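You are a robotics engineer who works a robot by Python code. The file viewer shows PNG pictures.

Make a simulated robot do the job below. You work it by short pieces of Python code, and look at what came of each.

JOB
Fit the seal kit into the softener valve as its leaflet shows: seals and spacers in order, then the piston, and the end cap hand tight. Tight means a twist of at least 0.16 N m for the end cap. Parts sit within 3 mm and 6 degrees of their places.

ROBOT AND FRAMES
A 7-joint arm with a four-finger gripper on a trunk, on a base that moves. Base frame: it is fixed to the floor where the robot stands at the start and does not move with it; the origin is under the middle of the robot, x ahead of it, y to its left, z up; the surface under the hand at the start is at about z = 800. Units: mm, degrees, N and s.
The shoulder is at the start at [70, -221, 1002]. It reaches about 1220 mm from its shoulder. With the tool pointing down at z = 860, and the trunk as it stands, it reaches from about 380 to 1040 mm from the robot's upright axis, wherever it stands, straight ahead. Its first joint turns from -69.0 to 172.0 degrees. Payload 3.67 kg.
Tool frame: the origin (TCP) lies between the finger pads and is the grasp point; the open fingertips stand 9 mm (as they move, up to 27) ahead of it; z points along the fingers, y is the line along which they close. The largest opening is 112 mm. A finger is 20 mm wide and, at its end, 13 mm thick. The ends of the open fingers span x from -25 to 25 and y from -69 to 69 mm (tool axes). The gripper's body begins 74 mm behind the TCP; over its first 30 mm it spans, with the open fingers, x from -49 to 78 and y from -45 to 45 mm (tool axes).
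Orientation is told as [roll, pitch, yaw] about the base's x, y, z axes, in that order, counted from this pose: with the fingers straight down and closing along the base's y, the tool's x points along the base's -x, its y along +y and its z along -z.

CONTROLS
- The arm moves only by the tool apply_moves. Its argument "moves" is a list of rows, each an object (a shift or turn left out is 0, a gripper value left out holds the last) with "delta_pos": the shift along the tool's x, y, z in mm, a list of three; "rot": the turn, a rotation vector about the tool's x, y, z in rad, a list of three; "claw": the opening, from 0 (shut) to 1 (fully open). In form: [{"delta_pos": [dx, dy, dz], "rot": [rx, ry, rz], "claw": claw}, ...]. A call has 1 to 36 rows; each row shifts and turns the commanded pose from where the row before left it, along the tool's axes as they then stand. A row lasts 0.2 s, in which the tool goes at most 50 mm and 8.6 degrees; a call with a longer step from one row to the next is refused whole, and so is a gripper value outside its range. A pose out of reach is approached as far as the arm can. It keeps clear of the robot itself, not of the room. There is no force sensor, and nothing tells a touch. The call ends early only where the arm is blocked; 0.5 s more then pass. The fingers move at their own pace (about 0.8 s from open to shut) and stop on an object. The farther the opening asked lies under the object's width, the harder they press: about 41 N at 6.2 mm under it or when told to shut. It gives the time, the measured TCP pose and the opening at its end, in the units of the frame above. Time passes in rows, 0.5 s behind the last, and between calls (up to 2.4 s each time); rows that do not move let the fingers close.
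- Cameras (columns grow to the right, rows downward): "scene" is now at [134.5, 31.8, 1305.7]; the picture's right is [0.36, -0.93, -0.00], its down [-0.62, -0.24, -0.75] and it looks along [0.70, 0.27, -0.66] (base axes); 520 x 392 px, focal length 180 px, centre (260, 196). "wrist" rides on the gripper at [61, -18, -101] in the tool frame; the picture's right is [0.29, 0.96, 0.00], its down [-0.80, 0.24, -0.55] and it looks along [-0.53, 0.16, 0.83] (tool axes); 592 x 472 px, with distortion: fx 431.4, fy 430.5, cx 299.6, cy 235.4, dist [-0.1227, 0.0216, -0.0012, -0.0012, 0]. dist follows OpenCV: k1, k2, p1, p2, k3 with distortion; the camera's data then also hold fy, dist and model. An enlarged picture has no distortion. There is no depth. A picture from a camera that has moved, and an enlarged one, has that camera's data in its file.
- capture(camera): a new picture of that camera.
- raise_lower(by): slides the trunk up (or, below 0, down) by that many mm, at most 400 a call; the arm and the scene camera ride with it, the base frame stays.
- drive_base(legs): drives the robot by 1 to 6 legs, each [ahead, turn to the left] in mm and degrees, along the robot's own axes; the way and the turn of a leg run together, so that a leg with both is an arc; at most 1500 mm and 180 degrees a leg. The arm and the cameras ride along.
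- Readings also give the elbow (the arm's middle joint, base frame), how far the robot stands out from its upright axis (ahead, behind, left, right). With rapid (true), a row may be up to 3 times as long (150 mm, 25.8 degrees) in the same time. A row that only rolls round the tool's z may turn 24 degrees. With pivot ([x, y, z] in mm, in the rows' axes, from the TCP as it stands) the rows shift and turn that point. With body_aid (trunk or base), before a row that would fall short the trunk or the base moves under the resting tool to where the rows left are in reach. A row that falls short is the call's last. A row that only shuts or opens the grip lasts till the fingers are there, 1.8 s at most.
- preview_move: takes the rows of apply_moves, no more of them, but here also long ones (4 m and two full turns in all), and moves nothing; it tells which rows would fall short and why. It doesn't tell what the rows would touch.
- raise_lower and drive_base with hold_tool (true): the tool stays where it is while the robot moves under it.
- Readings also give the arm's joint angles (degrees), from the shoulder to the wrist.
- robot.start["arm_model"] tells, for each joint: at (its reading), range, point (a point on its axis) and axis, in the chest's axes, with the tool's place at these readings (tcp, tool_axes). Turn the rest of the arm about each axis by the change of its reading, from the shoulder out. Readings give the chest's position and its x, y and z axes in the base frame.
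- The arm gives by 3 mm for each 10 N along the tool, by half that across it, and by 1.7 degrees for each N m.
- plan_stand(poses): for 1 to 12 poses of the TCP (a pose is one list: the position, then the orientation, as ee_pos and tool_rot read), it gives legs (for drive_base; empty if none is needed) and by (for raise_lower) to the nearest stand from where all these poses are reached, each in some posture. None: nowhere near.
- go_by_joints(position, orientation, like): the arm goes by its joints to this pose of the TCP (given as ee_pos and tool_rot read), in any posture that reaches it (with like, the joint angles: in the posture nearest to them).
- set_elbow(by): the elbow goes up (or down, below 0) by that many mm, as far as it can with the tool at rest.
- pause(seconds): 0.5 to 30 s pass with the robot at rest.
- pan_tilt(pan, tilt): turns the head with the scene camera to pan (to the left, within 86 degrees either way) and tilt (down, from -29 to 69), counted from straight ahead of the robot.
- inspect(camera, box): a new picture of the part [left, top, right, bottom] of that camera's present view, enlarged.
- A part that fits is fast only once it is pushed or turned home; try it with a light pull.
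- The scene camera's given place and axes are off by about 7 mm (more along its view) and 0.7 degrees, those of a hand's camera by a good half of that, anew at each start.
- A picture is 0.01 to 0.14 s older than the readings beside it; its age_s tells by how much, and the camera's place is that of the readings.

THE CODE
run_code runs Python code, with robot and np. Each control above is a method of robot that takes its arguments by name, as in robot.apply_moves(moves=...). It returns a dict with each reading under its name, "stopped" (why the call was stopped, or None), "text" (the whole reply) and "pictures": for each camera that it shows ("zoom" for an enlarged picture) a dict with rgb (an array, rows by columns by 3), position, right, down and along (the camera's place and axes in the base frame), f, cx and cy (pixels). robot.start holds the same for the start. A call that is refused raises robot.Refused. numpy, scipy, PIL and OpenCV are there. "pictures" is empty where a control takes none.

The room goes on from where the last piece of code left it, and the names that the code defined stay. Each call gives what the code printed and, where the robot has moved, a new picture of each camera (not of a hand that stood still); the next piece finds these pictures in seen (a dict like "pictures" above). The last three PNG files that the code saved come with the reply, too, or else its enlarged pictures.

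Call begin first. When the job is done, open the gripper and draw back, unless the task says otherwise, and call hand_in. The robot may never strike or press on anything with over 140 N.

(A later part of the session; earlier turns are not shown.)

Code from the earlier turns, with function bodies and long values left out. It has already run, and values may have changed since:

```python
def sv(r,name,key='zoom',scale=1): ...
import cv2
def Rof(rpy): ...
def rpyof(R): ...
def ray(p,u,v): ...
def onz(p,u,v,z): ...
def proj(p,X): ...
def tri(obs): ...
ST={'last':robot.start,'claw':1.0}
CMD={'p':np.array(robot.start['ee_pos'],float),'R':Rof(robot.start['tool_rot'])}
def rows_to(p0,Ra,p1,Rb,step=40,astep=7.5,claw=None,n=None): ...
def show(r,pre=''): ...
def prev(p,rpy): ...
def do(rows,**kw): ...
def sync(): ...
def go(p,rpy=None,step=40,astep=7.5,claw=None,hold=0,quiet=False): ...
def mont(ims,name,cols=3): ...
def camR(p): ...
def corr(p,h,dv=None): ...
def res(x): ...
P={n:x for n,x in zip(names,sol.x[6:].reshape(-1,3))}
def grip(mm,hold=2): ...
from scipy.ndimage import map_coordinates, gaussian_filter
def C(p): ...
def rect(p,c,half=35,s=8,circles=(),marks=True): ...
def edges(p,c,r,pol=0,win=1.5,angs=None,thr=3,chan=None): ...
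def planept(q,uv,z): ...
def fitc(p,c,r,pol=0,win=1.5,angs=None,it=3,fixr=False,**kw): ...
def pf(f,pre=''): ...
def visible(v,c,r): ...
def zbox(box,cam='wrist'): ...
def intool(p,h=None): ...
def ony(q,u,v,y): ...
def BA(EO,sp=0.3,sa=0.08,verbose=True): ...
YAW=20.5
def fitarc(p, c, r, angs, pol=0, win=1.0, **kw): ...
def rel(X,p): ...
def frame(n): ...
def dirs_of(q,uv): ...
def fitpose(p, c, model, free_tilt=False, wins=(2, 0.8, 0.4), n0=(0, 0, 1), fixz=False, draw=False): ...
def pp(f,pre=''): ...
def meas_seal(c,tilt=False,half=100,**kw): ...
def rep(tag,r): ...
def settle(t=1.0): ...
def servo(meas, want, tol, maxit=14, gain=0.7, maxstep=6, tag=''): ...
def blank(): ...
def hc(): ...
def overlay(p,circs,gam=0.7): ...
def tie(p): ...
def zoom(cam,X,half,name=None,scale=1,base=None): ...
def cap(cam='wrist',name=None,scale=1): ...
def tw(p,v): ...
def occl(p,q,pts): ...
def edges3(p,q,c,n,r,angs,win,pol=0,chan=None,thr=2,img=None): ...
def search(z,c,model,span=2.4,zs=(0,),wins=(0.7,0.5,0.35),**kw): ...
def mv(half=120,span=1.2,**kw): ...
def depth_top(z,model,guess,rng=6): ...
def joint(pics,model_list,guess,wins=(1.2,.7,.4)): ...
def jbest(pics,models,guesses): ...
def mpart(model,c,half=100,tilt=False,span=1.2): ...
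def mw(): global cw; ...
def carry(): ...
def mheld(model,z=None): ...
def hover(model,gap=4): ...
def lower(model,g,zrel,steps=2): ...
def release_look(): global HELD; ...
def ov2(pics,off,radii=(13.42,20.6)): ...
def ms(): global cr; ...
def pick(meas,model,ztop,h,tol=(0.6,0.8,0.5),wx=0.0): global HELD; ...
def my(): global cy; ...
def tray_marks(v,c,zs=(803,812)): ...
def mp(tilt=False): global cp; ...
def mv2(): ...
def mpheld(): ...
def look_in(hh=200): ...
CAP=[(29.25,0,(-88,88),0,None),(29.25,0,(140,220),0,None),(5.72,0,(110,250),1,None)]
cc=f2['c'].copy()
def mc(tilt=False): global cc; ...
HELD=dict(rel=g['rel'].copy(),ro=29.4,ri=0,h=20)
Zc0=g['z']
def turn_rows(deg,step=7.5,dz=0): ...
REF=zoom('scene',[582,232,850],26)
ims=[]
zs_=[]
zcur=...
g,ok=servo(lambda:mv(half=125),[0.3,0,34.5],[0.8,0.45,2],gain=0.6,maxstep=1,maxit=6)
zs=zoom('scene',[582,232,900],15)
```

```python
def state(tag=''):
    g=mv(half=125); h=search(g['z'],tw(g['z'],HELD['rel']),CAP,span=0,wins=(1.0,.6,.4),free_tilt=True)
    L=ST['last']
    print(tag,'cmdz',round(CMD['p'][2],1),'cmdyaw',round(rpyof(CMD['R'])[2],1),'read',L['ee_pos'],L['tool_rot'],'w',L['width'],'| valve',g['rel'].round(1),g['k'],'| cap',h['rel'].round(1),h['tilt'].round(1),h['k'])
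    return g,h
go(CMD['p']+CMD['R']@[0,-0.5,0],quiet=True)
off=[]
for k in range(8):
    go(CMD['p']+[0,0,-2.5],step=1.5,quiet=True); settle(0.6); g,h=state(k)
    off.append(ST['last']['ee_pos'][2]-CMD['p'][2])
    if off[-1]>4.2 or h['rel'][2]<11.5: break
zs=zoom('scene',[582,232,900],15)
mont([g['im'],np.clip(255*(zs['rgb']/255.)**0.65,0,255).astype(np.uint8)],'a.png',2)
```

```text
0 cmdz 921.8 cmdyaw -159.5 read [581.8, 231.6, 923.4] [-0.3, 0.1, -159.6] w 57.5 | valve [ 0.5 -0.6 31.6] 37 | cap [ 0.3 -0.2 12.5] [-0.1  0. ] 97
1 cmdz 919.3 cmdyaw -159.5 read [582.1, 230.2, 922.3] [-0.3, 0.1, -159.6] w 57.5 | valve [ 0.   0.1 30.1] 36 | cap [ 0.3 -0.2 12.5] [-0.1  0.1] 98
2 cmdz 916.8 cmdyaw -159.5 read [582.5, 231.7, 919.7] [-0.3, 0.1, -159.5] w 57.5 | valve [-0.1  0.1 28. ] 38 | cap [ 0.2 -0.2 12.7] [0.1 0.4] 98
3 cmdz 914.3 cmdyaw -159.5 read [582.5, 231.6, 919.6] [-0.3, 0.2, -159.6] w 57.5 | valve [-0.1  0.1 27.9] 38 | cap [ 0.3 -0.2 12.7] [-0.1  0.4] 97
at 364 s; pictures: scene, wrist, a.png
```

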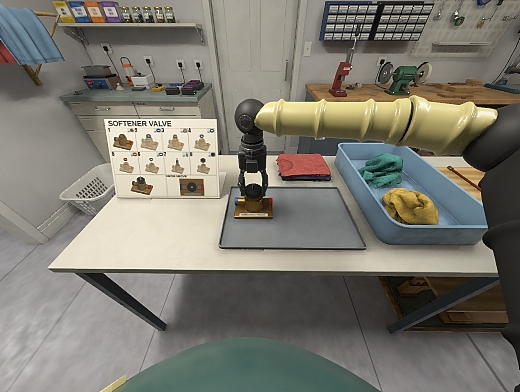

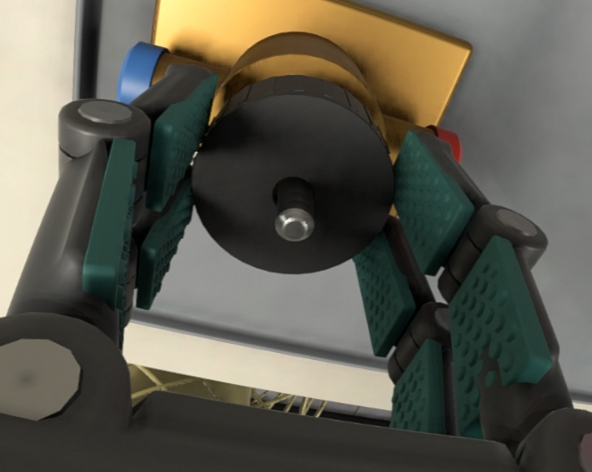

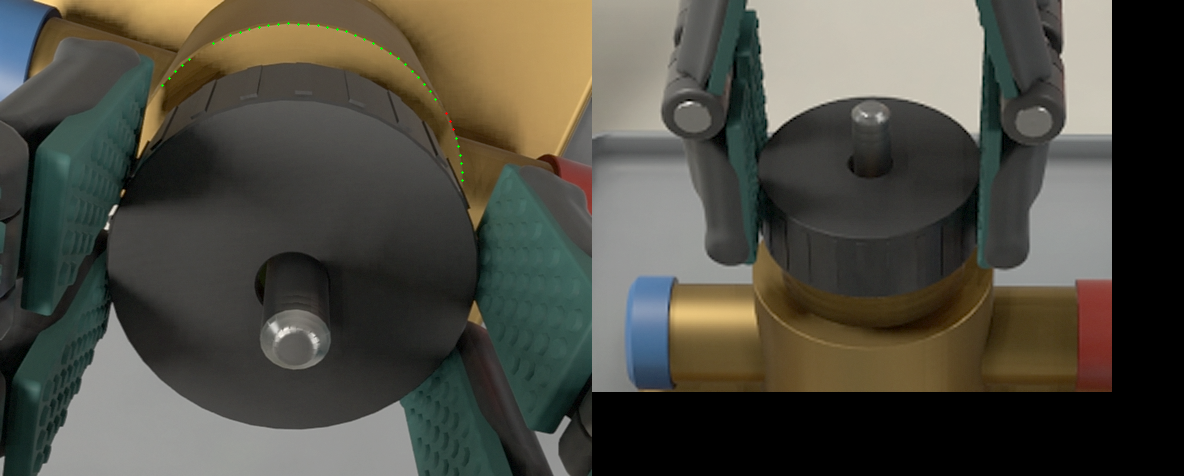

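```python
def valve_motion():
    z=zoom('scene',[582,232,850],26)
    # track the label plate's front part against the reference picture
    out=[]
    for X in (P['valve']*[1,1,0]+Rof([0,0,YAW])@[33,sy,0]+[0,0,817] for sy in (-48,48)):
        c=np.array(X); a=rect(REF,c,11,6,marks=False); b=rect(z,c,11,6,marks=False)
        a=cv2.cvtColor(a,cv2.COLOR_RGB2GRAY).astype(np.float32); b=cv2.cvtColor(b,cv2.COLOR_RGB2GRAY).astype(np.float32)
        (dx,dy),resp=cv2.phaseCorrelate(a,b,cv2.createHanningWindow(a.shape,cv2.CV_32F)); out.append(np.array([-dy,-dx])/6)
    d=(out[1]-out[0])@np.array([np.cos(np.radians(YAW)),np.sin(np.radians(YAW))])
    return round(float(-np.degrees(d/96)),2),((out[0]+out[1])/2).round(1),z
go(CMD['p']+[0,0,0.8],quiet=True)
TURN=0
def screw(deg,dz=0,step=5):
    global TURN
    r=do(turn_rows(deg,step,dz)); TURN+=deg; settle(0.6); g,h=state(f'turn {TURN}')
    vm=valve_motion(); print('    valve turned',vm[0],'shift',vm[1],'q7',ST['last']['joint angles'][6],'elbow z',ST['last']['elbow'][2])
    return g,h,vm
ims=[]
for k in range(2):
    g,h,vm=screw(30,0.2); ims+=[g['im'],vm[2]['rgb']]
mont(ims,'a.png',2)
```

```text
turn 30 cmdz 914.9 cmdyaw 170.5 read [582.3, 231.7, 919.2] [-0.4, 0.2, 170.7] w 57.5 | valve [-0.3  0.  29. ] 34 | cap [ 0.2 -0.2 12.8] [0.2 0. ] 103
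    valve turned 0.13 shift [-0.4 -0.3] q7 -79.5 elbow z 1186.2
turn 60 cmdz 914.7 cmdyaw 140.5 read [581.5, 231.9, 918.0] [-0.2, -0.2, 140.7] w 57.5 | valve [ 3.2 -4.  12.1] 101 | cap [ 0.2 -0.  12.7] [ 0.3 -0.8] 100
    valve turned 0.02 shift [-0.3 -0.2] q7 -50.6 elbow z 1207.2
at 369 s; pictures: scene, wrist, a.png
```

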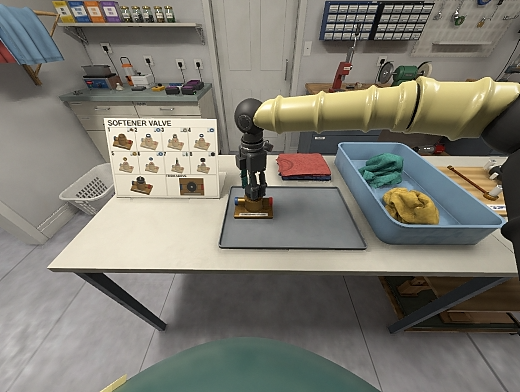

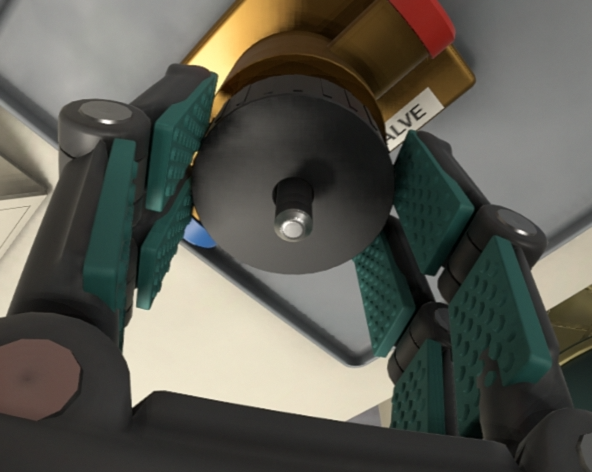

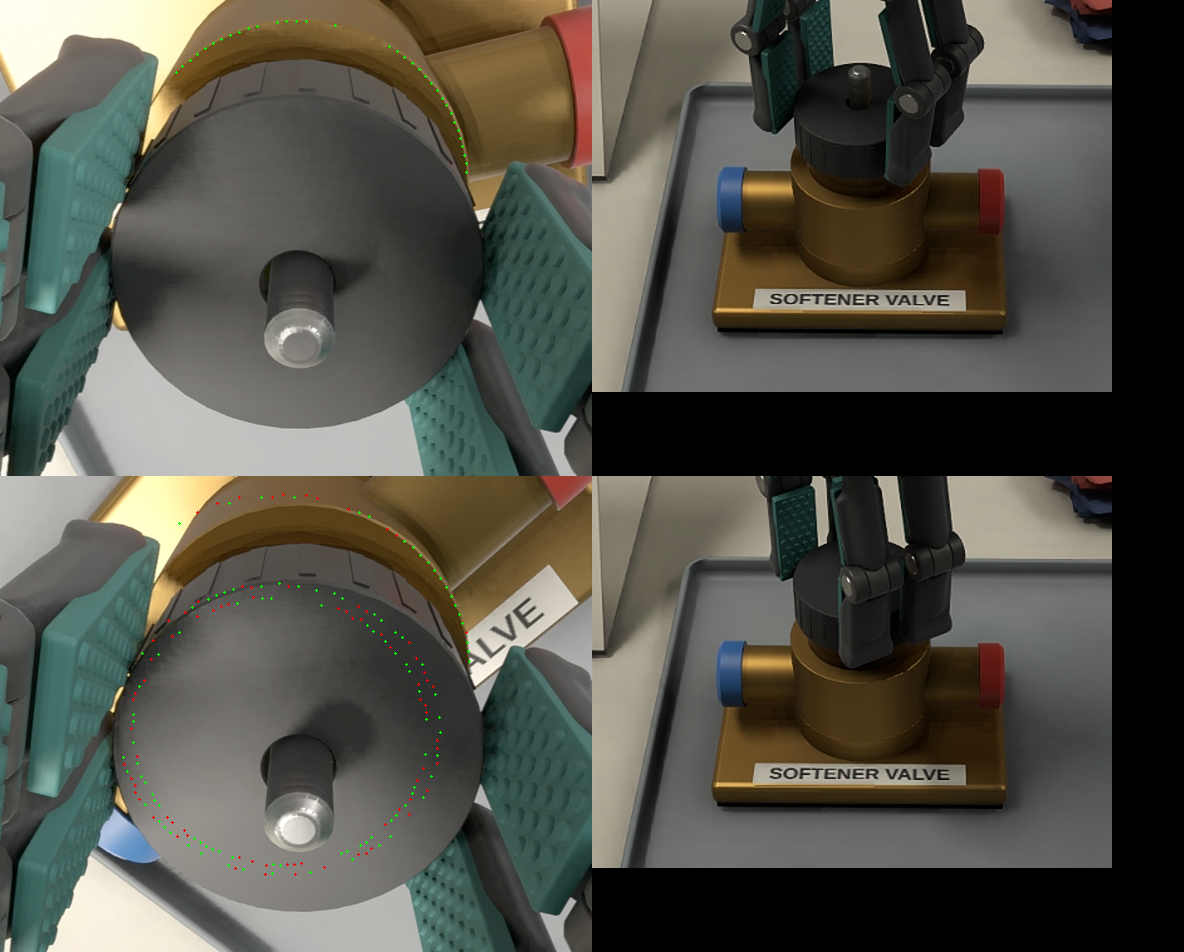

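```python
STR=[]
def strip(z):
    a=np.radians(np.arange(-65,35,0.1)); zz=np.arange(HELD['rel'][2]-1,HELD['rel'][2]+20,0.4)
    pts=np.stack([HELD['rel'][0]+29.4*np.cos(a)[None,:]+0*zz[:,None],HELD['rel'][1]+29.4*np.sin(a)[None,:]+0*zz[:,None],zz[:,None]+0*a[None,:]],-1).reshape(-1,3)
    uv=proj(C(z),z['ee']+pts@z['R'].T).astype(np.float32).reshape(len(zz),len(a),2)
    im=cv2.remap(z['rgb'],uv[...,0].copy(),uv[...,1].copy(),cv2.INTER_CUBIC).astype(float).mean(2)
    im=np.clip(128*im/(gaussian_filter(im,(6,25))+1),0,255); im=np.clip((im-128)*2.5+128,0,255)
    return np.repeat(im[...,None],3,2).astype(np.uint8)
STR=[strip(Zc0),strip(g['z'])]
def state(tag=''):
    L=ST['last']; z=zoom('wrist',np.array(L['ee_pos'])+CMD['R']@[3,0,20],125)
    h=search(z,tw(z,HELD['rel']),CAP,span=0,wins=(1.0,.6,.4),free_tilt=True,draw=True); h['z']=z
    print(tag,'cmdz',round(CMD['p'][2],1),'cmdyaw',round(rpyof(CMD['R'])[2],1),'read',L['ee_pos'],L['tool_rot'],'picz',z['ee'][2].round(1),'picyaw',rpyof(z['R'])[2].round(2),'w',L['width'],'| cap',h['rel'].round(1),h['tilt'].round(1),h['k'])
    STR.append(strip(z))
    return h,h
def lag():
    return (ST['last']['tool_rot'][2]-rpyof(CMD['R'])[2]+180)%360-180
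def run_steps(n,deg=30,pre=4.0):
    for k in range(n):
        dz=float(np.clip(pre-(ST['last']['ee_pos'][2]-CMD['p'][2]),-0.5,1.5))
        g,h,vm=screw(deg,dz)
        if abs(vm[0])>0.8 or lag()>0.8 or ST['last']['joint angles'][6]>150: print('stop, lag',lag()); break
    mont([g['im'],vm[2]['rgb']],'a.png',2); mont(STR[-12:],'b.png',1)
    return g,vm
g,vm=run_steps(4)
```

```text
turn 90 cmdz 914.0 cmdyaw 110.5 read [582.4, 231.4, 917.4] [-0.1, -0.2, 110.6] picz 917.5 picyaw 110.53 w 57.5 | cap [-0.1 -0.  12.7] [ 0.3 -1. ] 97
    valve turned 0.02 shift [-0.4 -0.2] q7 -22.1 elbow z 1234.9
turn 120 cmdz 913.4 cmdyaw 80.5 read [582.4, 231.3, 916.9] [-0.3, -0.1, 80.5] picz 918.0 picyaw 80.42 w 57.5 | cap [ 0.  -0.2 12.1] [-0.  -0.7] 98
    valve turned 0.37 shift [-0.5 -0.3] q7 6.0 elbow z 1264.6
turn 150 cmdz 912.9 cmdyaw 50.5 read [582.5, 231.4, 917.3] [0.0, -0.3, 50.6] picz 916.7 picyaw 50.61 w 57.5 | cap [-0.1 -0.1 11.7] [-0.1 -0.3] 100
    valve turned -0.03 shift [-0.3 -0.6] q7 33.7 elbow z 1291.1
turn 180 cmdz 913.3 cmdyaw 20.5 read [582.5, 231.3, 917.0] [0.1, -0.2, 20.4] picz 916.7 picyaw 20.43 w 57.5 | cap [-0.1 -0.1 11.8] [-0.2 -0.1] 108
    valve turned 0.09 shift [-0.2 -0.4] q7 60.5 elbow z 1322.0
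at 378 s; pictures: scene, wrist, a.png, b.png
```

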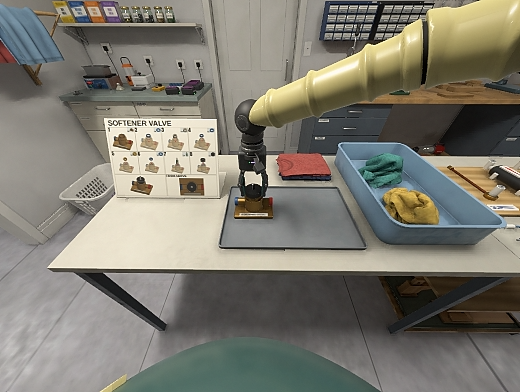

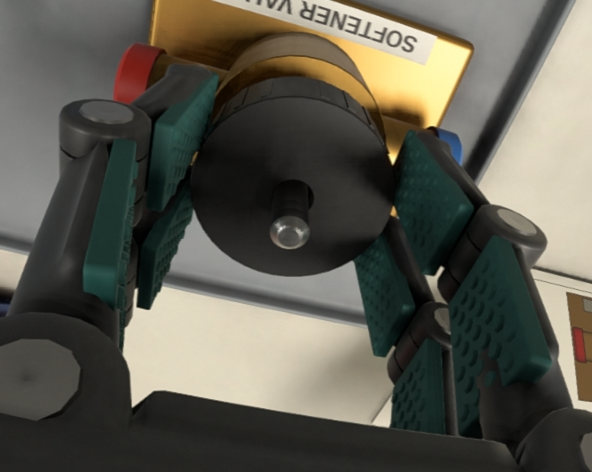

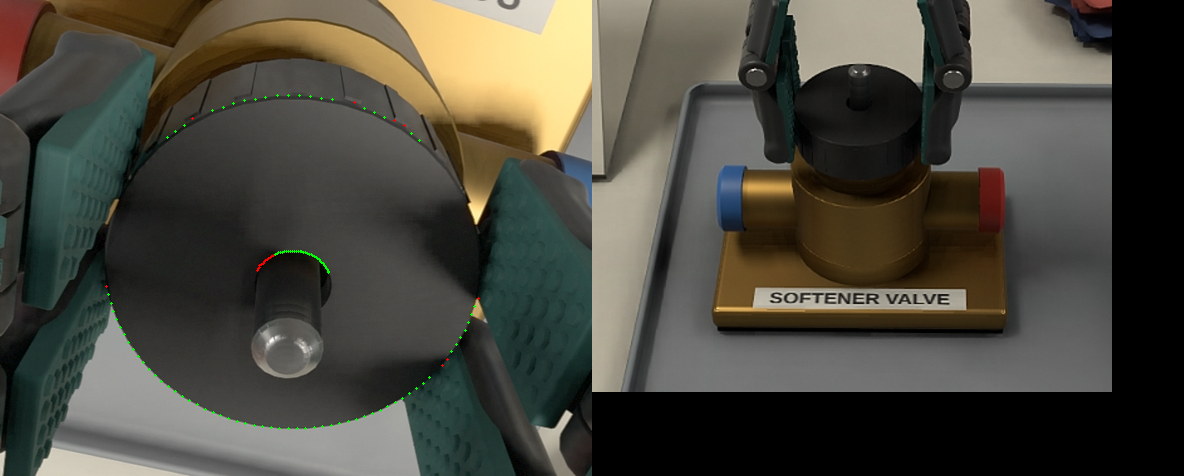

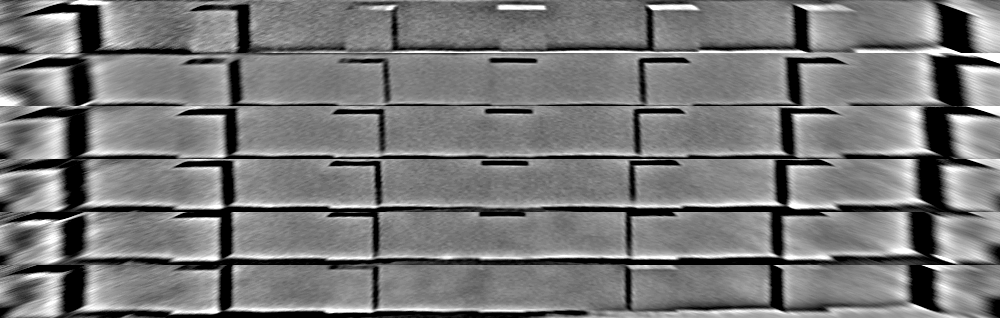

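```python
g,vm=run_steps(3,pre=3.3)
```

```text
turn 210 cmdz 913.7 cmdyaw -9.5 read [582.5, 231.3, 916.8] [0.2, -0.1, -9.5] picz 916.4 picyaw -9.56 w 57.5 | cap [ 0.  -0.1 11.6] [-0.2  0. ] 100
    valve turned -0.07 shift [-0.3 -0.6] q7 86.1 elbow z 1350.8
turn 240 cmdz 913.5 cmdyaw -39.5 read [582.6, 231.7, 915.4] [0.1, 0.3, -39.7] picz 916.6 picyaw -39.63 w 57.5 | cap [-0.1 -0.1 11.8] [-0.2  0.1] 109
    valve turned -0.41 shift [-0.2 -0.6] q7 110.5 elbow z 1379.2
turn 270 cmdz 912.1 cmdyaw -69.5 read [582.5, 231.7, 915.2] [0.2, 0.2, -69.3] picz 915.6 picyaw -69.4 w 57.5 | cap [-0.2 -0.2 11.9] [-0.3  0.3] 103
    valve turned -0.02 shift [-0.5 -0.7] q7 133.9 elbow z 1399.7
at 384 s; pictures: scene, wrist, a.png, b.png
```

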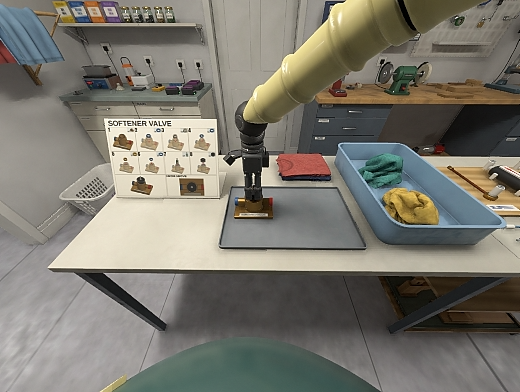

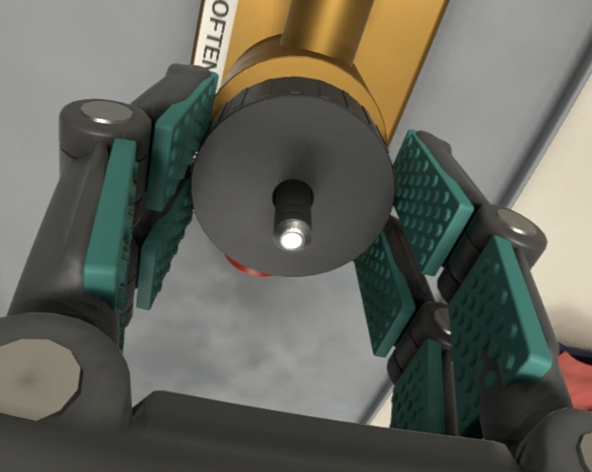

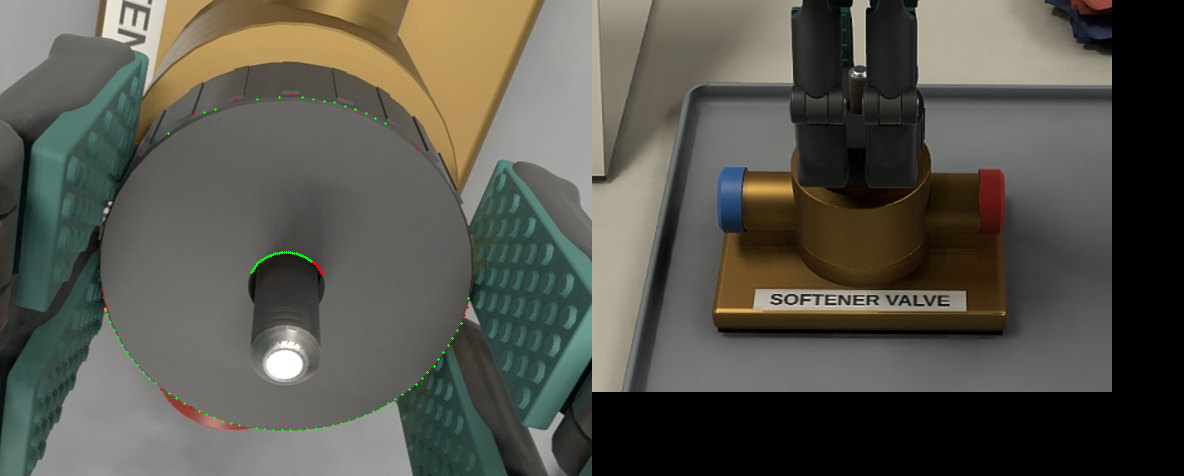

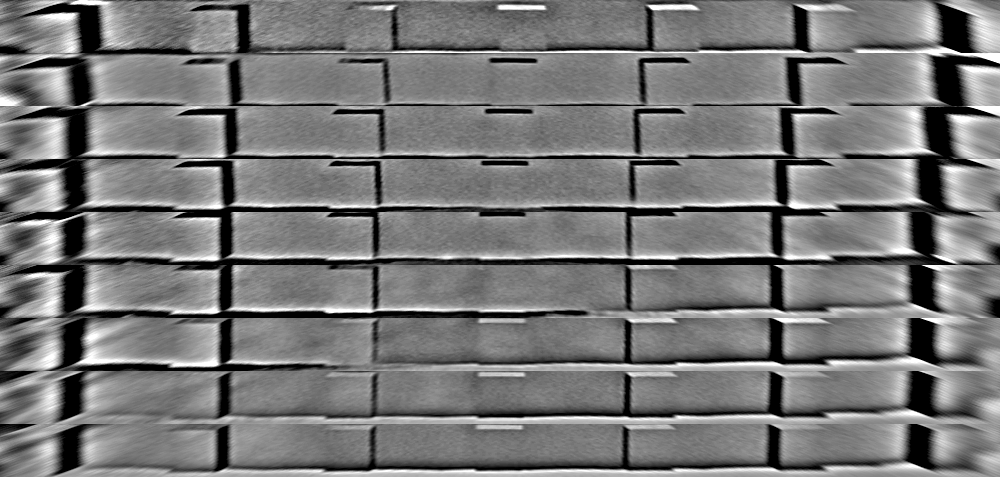

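```python
def regrip(back=210,wid=55.0):
    global cc
    go(CMD['p']+[0,0,2.0],quiet=True)
    grip(76,hold=2)
    do(turn_rows(-back,7.5)); settle()
    cc=np.array([582.7,231.7,ST['last']['ee_pos'][2]-12])
    g=mc(True); pp(g,'cap')
    g,ok=servo(mc,[0,0,12.0],[0.5,0.5,1.0],gain=0.6,maxstep=2)
    if ok:
        grip(wid,hold=3); settle(); g=mc(True); pp(g,'gripped'); HELD['rel']=g['rel'].copy()
        STR.clear(); STR.append(strip(g['z']))
    return g,ok
CAP=[(29.25,0,(-88,88),0,None),(29.25,0,(140,220),0,None)]
g,ok=regrip()
zs=zoom('scene',[582,232,895],15)
mont([g['im'],np.clip(255*(zs['rgb']/255.)**0.65,0,255).astype(np.uint8)],'a.png',2)
```

```text
t 385.3 pos [581.6, 232.4, 918.4] rot [0.2, 0.1, -69.3] w 75.6 q [143.6, -7.5, 50.0, 100.4, -28.8, -53.1, 133.8]  
cap c [583.02 231.85 904.77] rel [-0.62 -0.54 13.71] tilt [-0.7  0.3] n 80 85 rms 0.042
 0 err [-0.8  -0.48  2.26] n 80 85 rot [-0.1, -0.2, 140.5]
 1 err [-0.12  0.05  1.08] n 78 85 rot [-0.1, -0.2, 140.5]
 2 err [-0.26  0.08 -0.17] n 81 84 rot [-0.1, -0.2, 140.5]
 t 398.1 pos [581.3, 232.2, 914.7] rot [-0.1, -0.3, 140.5] w 58.1 q [113.7, 6.5, 80.9, 100.5, -67.6, -79.9, -50.2]  
gripped c [581.51 232.58 903.87] rel [ 0.12 -0.04 11.99] tilt [-0.3  0.2] n 78 82 rms 0.054
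at 399 s; pictures: scene, wrist, a.png
```

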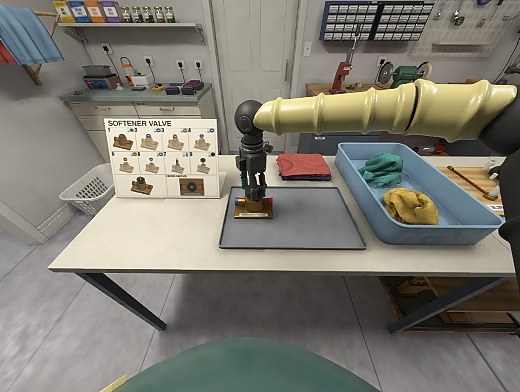

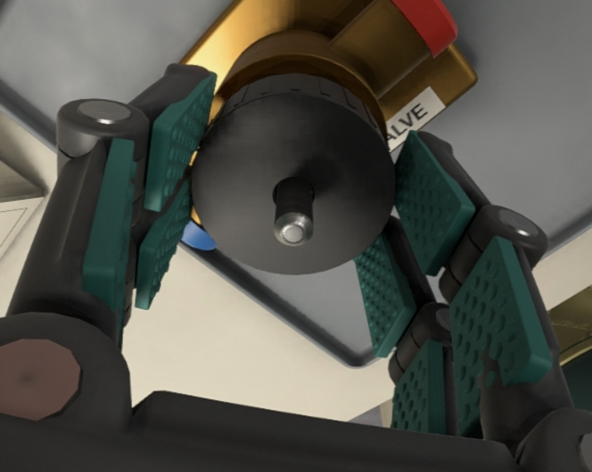

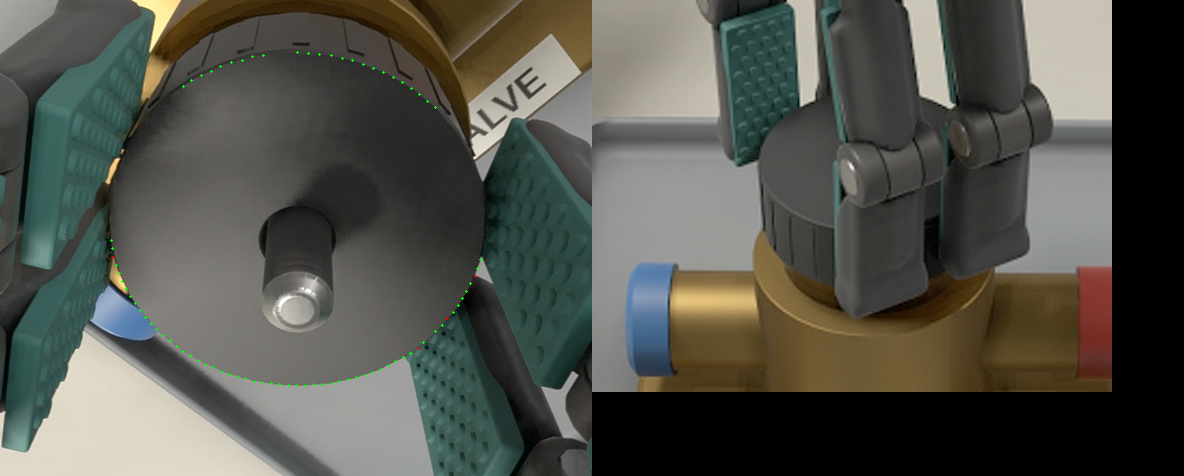

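```python
def slip(a,b):
    pa=a[8:42,:,0].astype(float).mean(0); pb=b[8:42,:,0].astype(float).mean(0)
    pa=np.clip(128-pa,0,None)[180:850]; pb=np.clip(128-pb,0,None)
    pa-=pa.mean(); sc=[pa@pb[180+s:850+s] for s in range(-75,76)]
    return (np.argmax(sc)-75)/10
def run_steps(n,deg=20,pre=2.5):
    for k in range(n):
        dz=float(np.clip(pre-(ST['last']['ee_pos'][2]-CMD['p'][2]),-0.5,1.2))
        g,h,vm=screw(deg,dz,step=4); sl=slip(STR[-2],STR[-1]); print('    slip',sl,'lag',round(lag(),2))
        if abs(vm[0])>0.9 or lag()>0.6 or abs(sl)>1.5 or ST['last']['joint angles'][6]>140: print('stop'); break
    mont([g['im'],vm[2]['rgb']],'a.png',2); mont(STR[-12:],'b.png',1)
    return g,vm
go(CMD['p']+[0,0,-1.5],quiet=True)
g,vm=run_steps(10)
```

```text
turn 290 cmdz 911.1 cmdyaw 120.5 read [581.5, 232.4, 914.5] [-0.1, -0.2, 120.5] picz 915.1 picyaw 120.42 w 58.1 | cap [-0.   0.  12.3] [-0.1  0.1] 70
    valve turned -0.37 shift [-0.2 -0.6] q7 -31.2 elbow z 1223.6
    slip 0.0 lag 0.0
turn 310 cmdz 911.6 cmdyaw 100.5 read [581.8, 232.5, 914.4] [-0.1, -0.2, 100.5] picz 915.9 picyaw 100.51 w 58.1 | cap [ 0.  -0.  12.1] [-0.1  0.2] 65
    valve turned -0.31 shift [-0.4 -0.7] q7 -12.3 elbow z 1240.0
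    slip 0.0 lag 0.0
turn 330 cmdz 911.9 cmdyaw 80.5 read [582.0, 232.4, 914.2] [0.0, -0.4, 80.8] picz 915.0 picyaw 80.82 w 58.1 | cap [ 0.6 -0.2 11.8] [-0.  -0.3] 65
    valve turned -0.39 shift [-0.7 -0.8] q7 6.4 elbow z 1255.4
    slip 0.0 lag 0.3
turn 350 cmdz 911.7 cmdyaw 60.5 read [582.8, 232.5, 914.5] [-0.1, -0.2, 60.7] picz 915.2 picyaw 60.61 w 58.1 | cap [ 0.7  0.2 11.2] [-0.5  1.2] 64
    valve turned -0.44 shift [-0.7 -1. ] q7 24.6 elbow z 1279.3
    slip 0.0 lag 0.2
turn 370 cmdz 912.0 cmdyaw 40.5 read [583.0, 232.3, 914.3] [-0.1, -0.3, 40.8] picz 915.4 picyaw 40.93 w 58.1 | cap [ 0.6 -0.2 11.7] [-0.1 -0.2] 70
    valve turned -0.04 shift [-0.4 -0.7] q7 42.8 elbow z 1296.4
    slip 0.0 lag 0.3
turn 390 cmdz 911.8 cmdyaw 20.5 read [583.0, 232.0, 914.2] [0.0, -0.2, 20.5] picz 914.6 picyaw 20.43 w 58.1 | cap [ 0.2 -0.  12. ] [0.5 0.4] 82
    valve turned 0.42 shift [-0.9 -0.5] q7 60.8 elbow z 1319.2
    slip 0.0 lag -0.0
turn 410 cmdz 911.7 cmdyaw 0.5 read [582.4, 231.8, 915.5] [-0.1, -0.5, 0.5] picz 914.6 picyaw 0.51 w 58.1 | cap [ 0.1 -0.  12.1] [0.6 0.2] 83
    valve turned 0.01 shift [-0.9 -0.6] q7 78.6 elbow z 1335.5
    slip 0.0 lag 0.0
turn 430 cmdz 912.2 cmdyaw -19.5 read [582.3, 231.6, 915.4] [-0.1, -0.2, -19.2] picz 913.6 picyaw -19.27 w 58.1 | cap [ 0.1 -0.  12. ] [ 0.6 -0.1] 80
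    valve turned 0.08 shift [-1.4 -0.7] q7 95.1 elbow z 1355.9
    slip 0.0 lag 0.3
turn 450 cmdz 912.7 cmdyaw -39.5 read [582.2, 231.4, 915.2] [0.0, -0.2, -39.1] picz 914.0 picyaw -39.23 w 58.1 | cap [ 0.2  0.  12. ] [ 0.6 -0.2] 71
    valve turned -0.36 shift [-1.1 -0.6] q7 111.6 elbow z 1373.0
    slip 0.0 lag 0.4
turn 470 cmdz 912.7 cmdyaw -59.5 read [580.4, 231.1, 915.1] [0.0, -0.3, -59.6] picz 914.3 picyaw -59.56 w 58.1 | cap [-0.1  0.  12.6] [0.  0.1] 70
    valve turned -0.4 shift [-1.1 -0.5] q7 127.4 elbow z 1392.5
    slip 0.0 lag -0.1
at 419 s; pictures: scene, wrist, a.png, b.png
```

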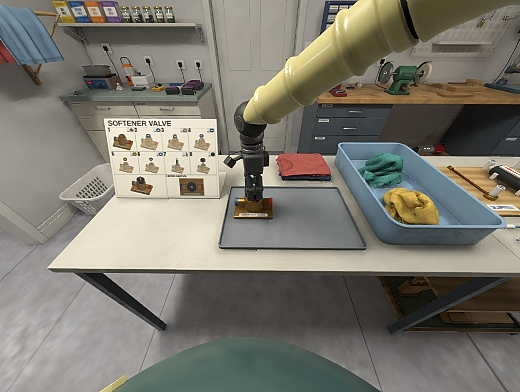

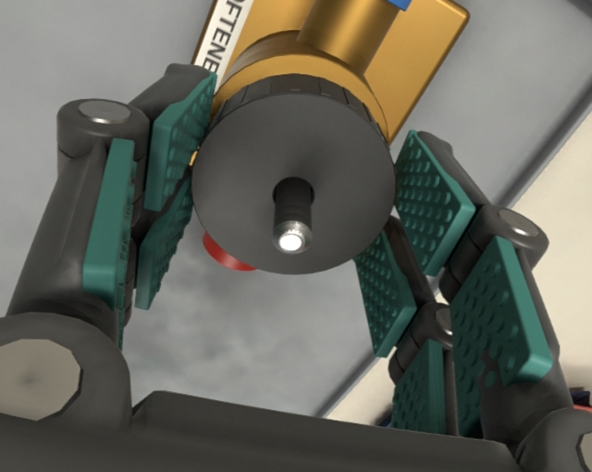

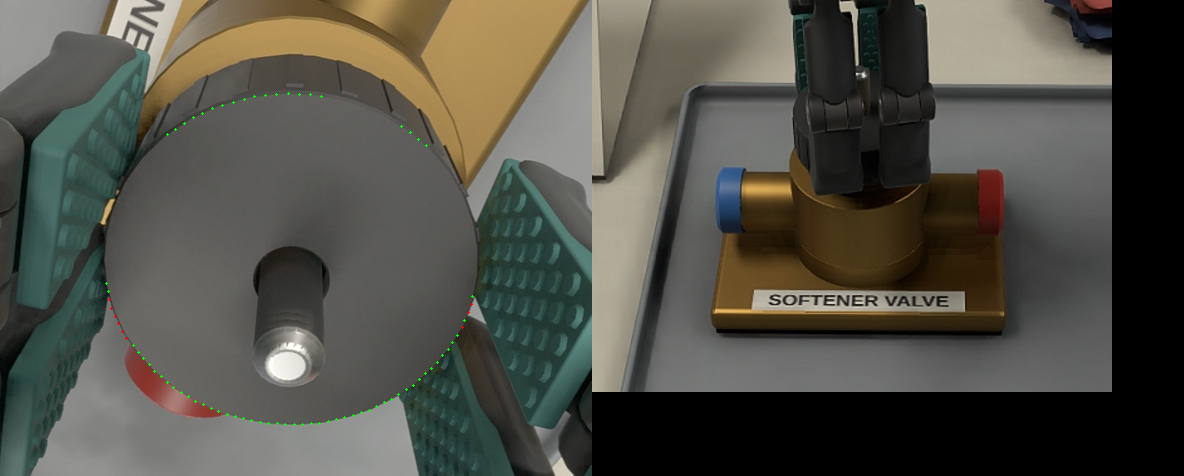

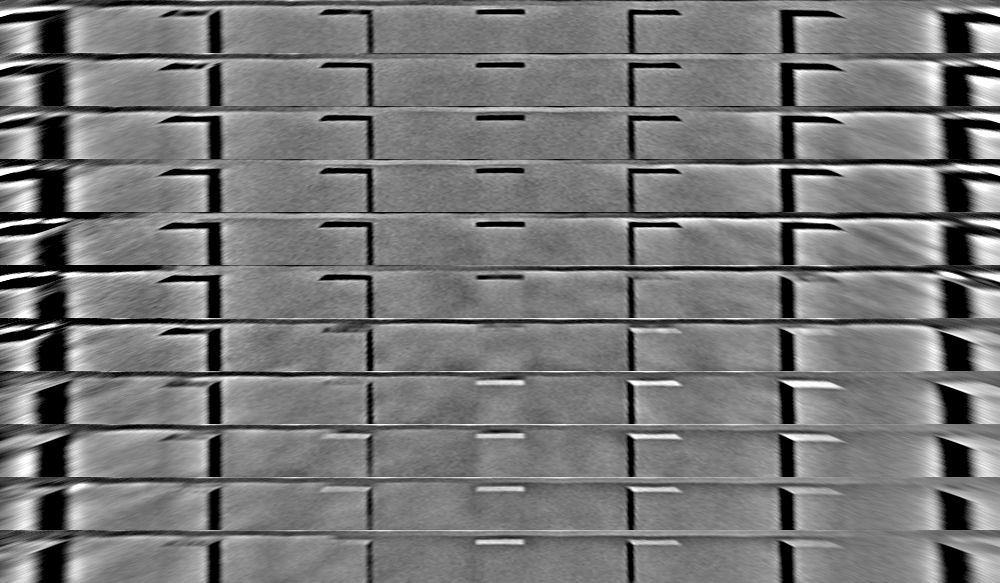

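```python
Z_first=None
def cap_height():
    # scene picture: rod tip, cap top and shoulder, rectified onto the upright plane through the valve's axis
    z=zoom('scene',[582,232,890],15); return z
go(CMD['p']+[0,0,2.0],quiet=True); grip(76,hold=2)
do(turn_rows(-80,7.5)); settle()
zs1=cap_height()
go(CMD['p']+[0,0,25],step=10,quiet=True); settle()
zw=zoom('wrist',[582.7,231.7,890],120)
HH=HELD; HELD=None
gc=search(zw,np.array([582.7,231.7,902.5]),CAP,span=1.2,wins=(0.9,.6,.35),draw=True,free_tilt=True); pp(gc,'cap')
gs=search(zw,P['valve'],[(32.58,-19.6,(115,245),0,None)],span=1.2,draw=True); pp(gs,'valve'); print((gc['c']-gs['c']).round(2))
HELD=HH
mont([gc['im'],gs['im'],np.clip(255*(zs1['rgb']/255.)**0.65,0,255).astype(np.uint8)],'a.png',3)
```

```text
t 420.0 pos [580.5, 231.0, 919.7] rot [0.0, 0.2, -59.5] w 76.3 q [141.5, -5.7, 52.4, 100.4, -32.8, -54.8, 127.2]  
cap c [582.53 230.87 902.62] rel [-0.06 -0.74 41.98] tilt [0.7 0.6] n 85 85 rms 0.038
valve c [581.98 230.46 894.81] rel [ 0.59 -0.95 49.8 ] tilt [0. 0.] n 31 39 rms 0.075
[0.55 0.41 7.81]
at 426 s; pictures: scene, wrist, a.png
```

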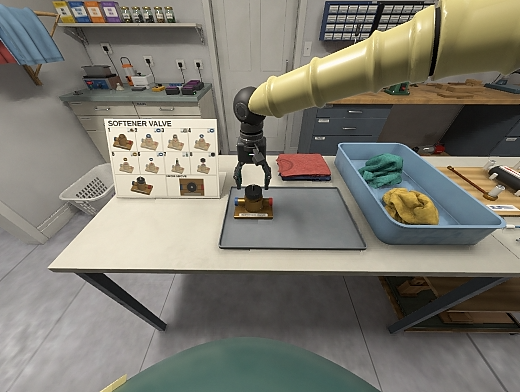

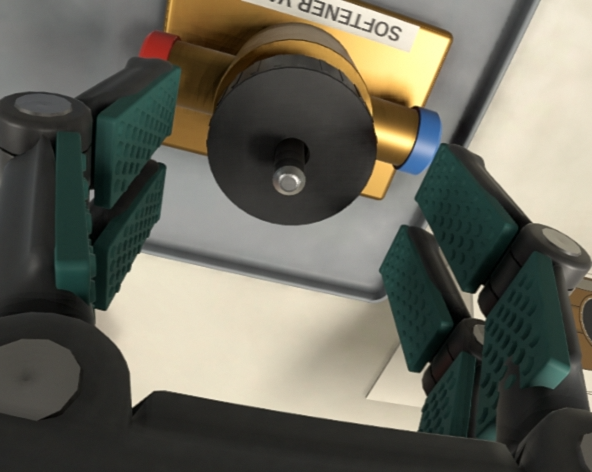

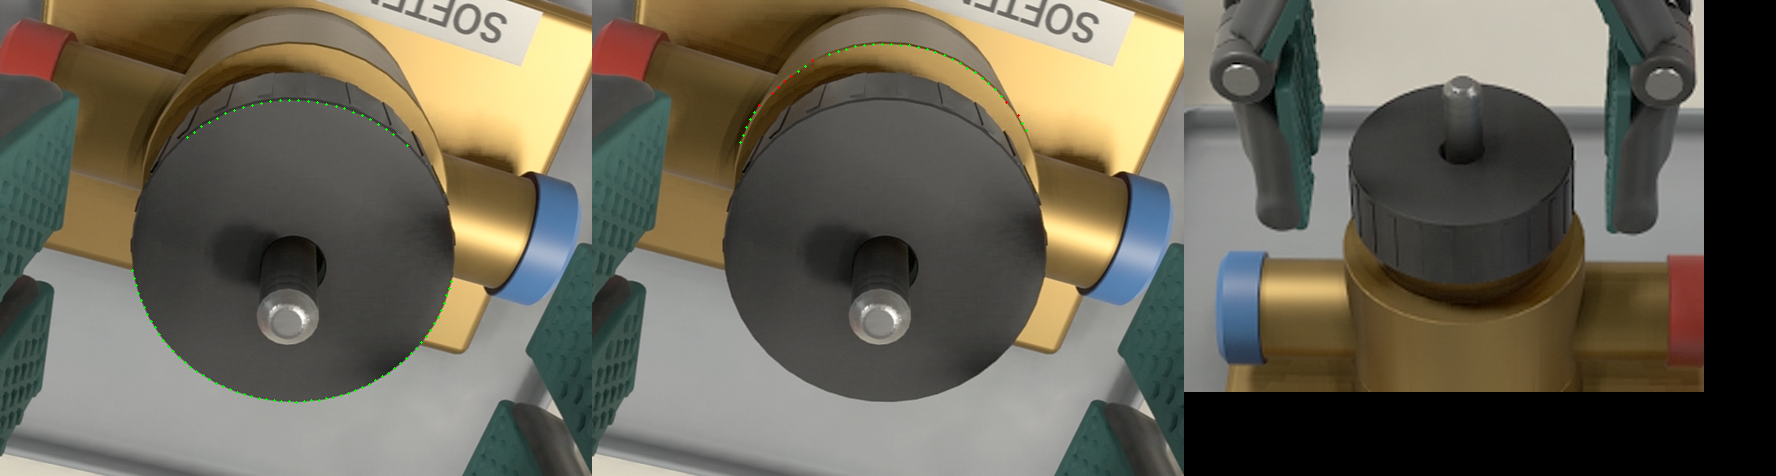

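```python
def regrip_from_above(yaw,wid=55.0):
    global cc
    cur=rpyof(CMD['R'])[2]; back=(yaw-cur)%360
    do(turn_rows(-back,7.5)); settle()
    cc=np.array([582.5,231.4,CAPZ[0]]); g=mc(True); pp(g,'cap'); CAPZ[0]=g['c'][2]
    go(CMD['p']+CMD['R']@(g['rel']-[0,0,13]),step=6,quiet=True)
    g,ok=servo(mc,[0,0,12.0],[0.5,0.5,1.0],gain=0.6,maxstep=2)
    if ok:
        grip(wid,hold=3); settle(); g=mc(True); pp(g,'gripped'); HELD['rel']=g['rel'].copy()
        STR.clear(); STR.append(strip(g['z'])); go(CMD['p']+[0,0,-1.5],quiet=True)
    return g,ok
CAPZ=[902.3]
def run_steps(n,deg=11,pre=2.5):
    global TURN
    stop=None
    for k in range(n):
        dz=float(np.clip(0.5*(pre-(ST['last']['ee_pos'][2]-CMD['p'][2])),-0.3,0.6))
        do(turn_rows(deg,3.7,dz)); TURN+=deg; settle(0.5); L=ST['last']
        z=zoom('wrist',np.array(L['ee_pos'])+CMD['R']@[3,0,20],125); STR.append(strip(z)); sl=slip(STR[-2],STR[-1]); vm=valve_motion()
        pl=(rpyof(z['R'])[2]-rpyof(CMD['R'])[2]+180)%360-180
        print(TURN,'cmdz',round(CMD['p'][2],1),L['ee_pos'],L['tool_rot'],'w',L['width'],'lag',round(lag(),1),round(pl,2),'slip',sl,'valve',vm[0],vm[1],'q7',L['joint angles'][6])
        if abs(vm[0])>1.0 or (lag()+pl)/2>0.65 or abs(sl)>1.0: stop='tight?'; break
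        if L['joint angles'][6]>138: stop='range'; break
    print(stop); mont([z['rgb'],vm[2]['rgb']],'a.png',2); mont(STR[-10:],'b.png',1)
    return stop
g,ok=regrip_from_above(190)
if ok: stop=run_steps(25)
```

```text
cap c [580.52 232.11 902.49] rel [-0.97  0.19 41.88] tilt [-0.9 -0.1] n 80 82 rms 0.044
 0 err [-0.19  0.07  1.31] n 74 80 rot [-0.3, -0.2, -170.0]
 1 err [1.38 3.66 0.93] n 32 53 rot [-0.3, -0.2, -170.0]
poor fit
at 436 s; pictures: scene, wrist, 1082_zoom.png, 1086_zoom.png, 1090_zoom.png
```

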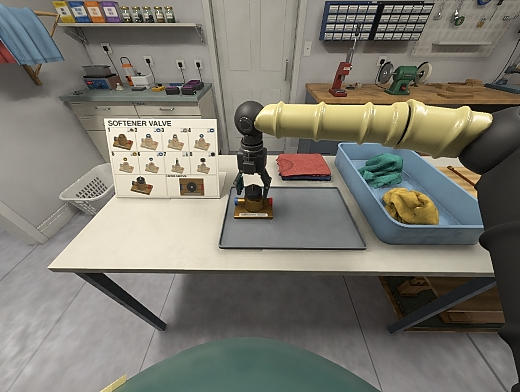

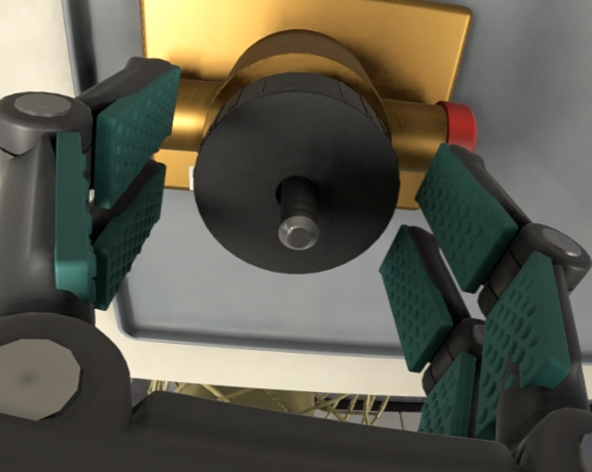

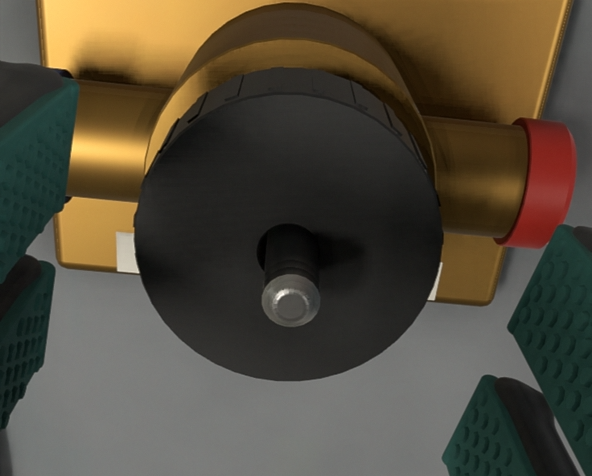

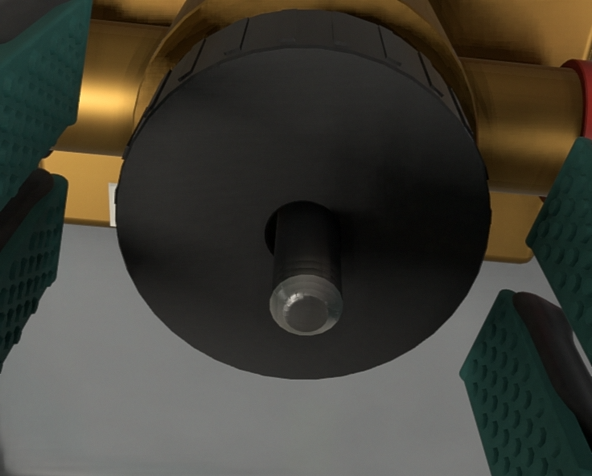

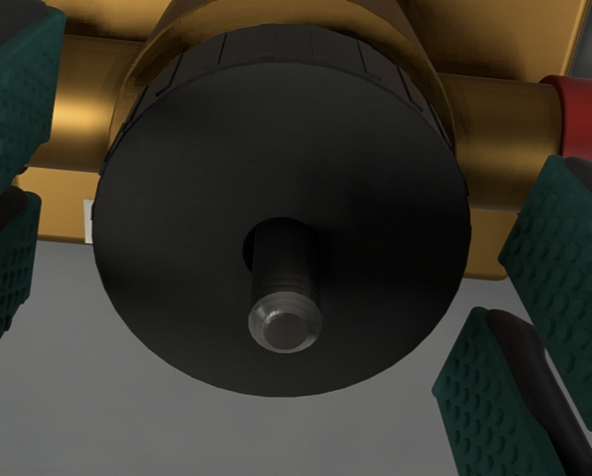

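```python
def mc(tilt=False):
    global cc
    z=zoom('wrist',cc,125); g=search(z,cc,CAP,span=1.2,wins=(0.9,.6,.35),draw=True,free_tilt=tilt)
    if g is None or g['k']<70:
        g2=search(z,tw(z,[0,0,rel(cc,z)[2]]),CAP,span=1.2,zs=(-1.5,0,1.5),wins=(0.9,.6,.35),draw=True,free_tilt=tilt)
        if g is None or g2['k']>g['k']: g=g2
    g['z']=z; cc=np.array([582.0,231.6,g['c'][2]]); return g
cc=np.array([582,231.6,902.])
g,ok=servo(mc,[0,0,12.0],[0.5,0.5,1.0],gain=0.6,maxstep=2)
if ok:
    grip(55.0,hold=3); settle(); g=mc(True); pp(g,'gripped'); HELD['rel']=g['rel'].copy()
    STR.clear(); STR.append(strip(g['z'])); go(CMD['p']+[0,0,-1.5],quiet=True)
    stop=run_steps(25)
```

```text
0 err [0.85 0.67 0.02] n 77 80 rot [-0.3, -0.2, -170.0]
 1 err [-0.3   0.68 -0.14] n 76 78 rot [-0.3, -0.2, -170.0]
 2 err [ 0.04 -0.8   0.66] n 77 80 rot [-0.3, -0.2, -170.0]
 3 err [0.07 0.01 0.45] n 76 79 rot [-0.3, -0.2, -170.0]
 t 443.0 pos [580.1, 232.0, 914.7] rot [0.0, -0.1, -170.0] w 58.0 q [108.0, 7.0, 86.6, 100.6, -72.5, -85.7, -97.6]  
gripped c [580.63 231.58 902.06] rel [ 0.15 -0.17 12.46] tilt [-0.7  0.1] n 72 78 rms 0.048
481 cmdz 908.5 [580.0, 232.1, 914.6] [-0.1, -0.1, 179.2] w 58.0 lag 0.2 0.27 slip -0.1 valve -0.41 [-0.9 -0.3] q7 -87.3
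492 cmdz 908.8 [580.0, 232.3, 914.5] [0.0, 0.0, 168.2] w 58.0 lag 0.2 0.22 slip 0.0 valve -0.2 [-0.9 -0.3] q7 -76.2
503 cmdz 909.1 [580.0, 232.4, 914.4] [-0.2, 0.0, 157.3] w 58.0 lag 0.3 0.31 slip 0.0 valve -0.0 [-1.4 -0.3] q7 -65.8
514 cmdz 909.4 [580.0, 232.6, 914.3] [-0.2, 0.1, 146.2] w 58.0 lag 0.2 0.16 slip 0.0 valve -0.31 [-1.  -0.4] q7 -54.9
525 cmdz 909.7 [580.2, 232.1, 914.5] [-0.3, -0.1, 135.2] w 58.0 lag 0.2 0.1 slip -0.1 valve 0.02 [-0.9 -0.1] q7 -44.3
536 cmdz 910.0 [580.2, 232.2, 914.5] [-0.1, -0.2, 124.1] w 58.0 lag 0.1 0.22 slip 0.0 valve -0.37 [-1.3 -0.6] q7 -33.7
547 cmdz 910.3 [580.4, 232.2, 914.4] [-0.1, -0.2, 113.1] w 58.0 lag 0.1 0.18 slip 0.0 valve -0.28 [-1.1 -0.2] q7 -23.2
558 cmdz 910.6 [580.4, 232.2, 914.3] [-0.2, -0.1, 102.1] w 58.0 lag 0.1 0.08 slip 0.0 valve -0.33 [-1.1 -0.5] q7 -12.7
569 cmdz 910.9 [580.6, 232.1, 914.2] [-0.2, -0.3, 90.8] w 58.0 lag -0.2 -0.05 slip 0.0 valve -0.34 [-1.1 -0.5] q7 -2.3
580 cmdz 911.2 [582.2, 232.0, 913.8] [-0.1, -0.2, 79.9] w 58.0 lag -0.1 -0.13 slip 0.0 valve 0.03 [-1.2 -0.8] q7 8.0
591 cmdz 911.3 [582.3, 231.9, 913.8] [-0.1, -0.3, 68.6] w 58.0 lag -0.4 -0.18 slip 0.0 valve -0.37 [-1.5 -0.8] q7 18.5
602 cmdz 911.3 [582.4, 231.8, 913.7] [0.1, -0.2, 57.9] w 58.0 lag -0.1 0.01 slip 0.0 valve 0.02 [-1.5 -0.8] q7 28.4
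613 cmdz 911.2 [582.5, 231.7, 913.6] [0.2, 0.0, 46.7] w 58.0 lag -0.3 -0.1 slip 0.0 valve -0.0 [-1.6 -0.9] q7 38.6
624 cmdz 911.2 [582.5, 231.5, 913.6] [0.1, -0.3, 36.1] w 58.0 lag 0.1 0.15 slip -0.1 valve 0.02 [-1.5 -1. ] q7 48.8
635 cmdz 911.1 [580.7, 231.9, 912.6] [0.1, 0.0, 25.0] w 58.0 lag -0.0 0.01 slip 0.0 valve -0.35 [-1.5 -1.1] q7 58.7
646 cmdz 910.6 [580.6, 231.8, 912.5] [0.1, -0.2, 13.9] w 58.0 lag -0.1 -0.06 slip -0.1 valve -0.4 [-1.8 -0.9] q7 68.7
657 cmdz 910.3 [580.5, 231.7, 912.4] [0.1, -0.3, 3.1] w 58.0 lag 0.1 -0.03 slip 0.0 valve 0.03 [-1.9 -0.9] q7 78.5
668 cmdz 910.1 [580.4, 231.6, 912.3] [0.0, -0.4, -8.2] w 58.0 lag -0.2 -0.23 slip 0.0 valve 0.04 [-2.  -0.8] q7 87.9
679 cmdz 910.0 [580.3, 231.5, 912.2] [0.0, -0.2, -19.0] w 58.0 lag 0.0 -0.0 slip 0.0 valve -0.75 [-1.5 -1. ] q7 97.3
690 cmdz 909.8 [580.3, 231.5, 912.1] [0.0, -0.1, -30.4] w 58.0 lag -0.4 -0.41 slip -0.1 valve -0.28 [-2.2 -0.7] q7 107.0
701 cmdz 909.7 [580.2, 231.4, 912.1] [0.0, -0.3, -41.2] w 58.0 lag -0.2 -0.3 slip 0.0 valve -0.35 [-2.1 -0.8] q7 116.1
712 cmdz 909.7 [580.9, 231.0, 913.0] [-0.1, 0.0, -52.4] w 58.0 lag -0.4 -0.38 slip 0.0 valve -0.05 [-1.8 -0.7] q7 124.6
723 cmdz 910.0 [580.7, 231.1, 912.9] [0.0, -0.3, -63.1] w 58.0 lag -0.1 -0.12 slip 0.0 valve -0.36 [-2.  -0.5] q7 133.2
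734 cmdz 910.2 [580.6, 231.0, 912.8] [0.0, -0.1, -74.0] w 58.0 lag 0.0 -0.05 slip 0.0 valve 0.04 [-2.2 -0.6] q7 142.3
range
at 479 s; pictures: scene, wrist, a.png, b.png
```

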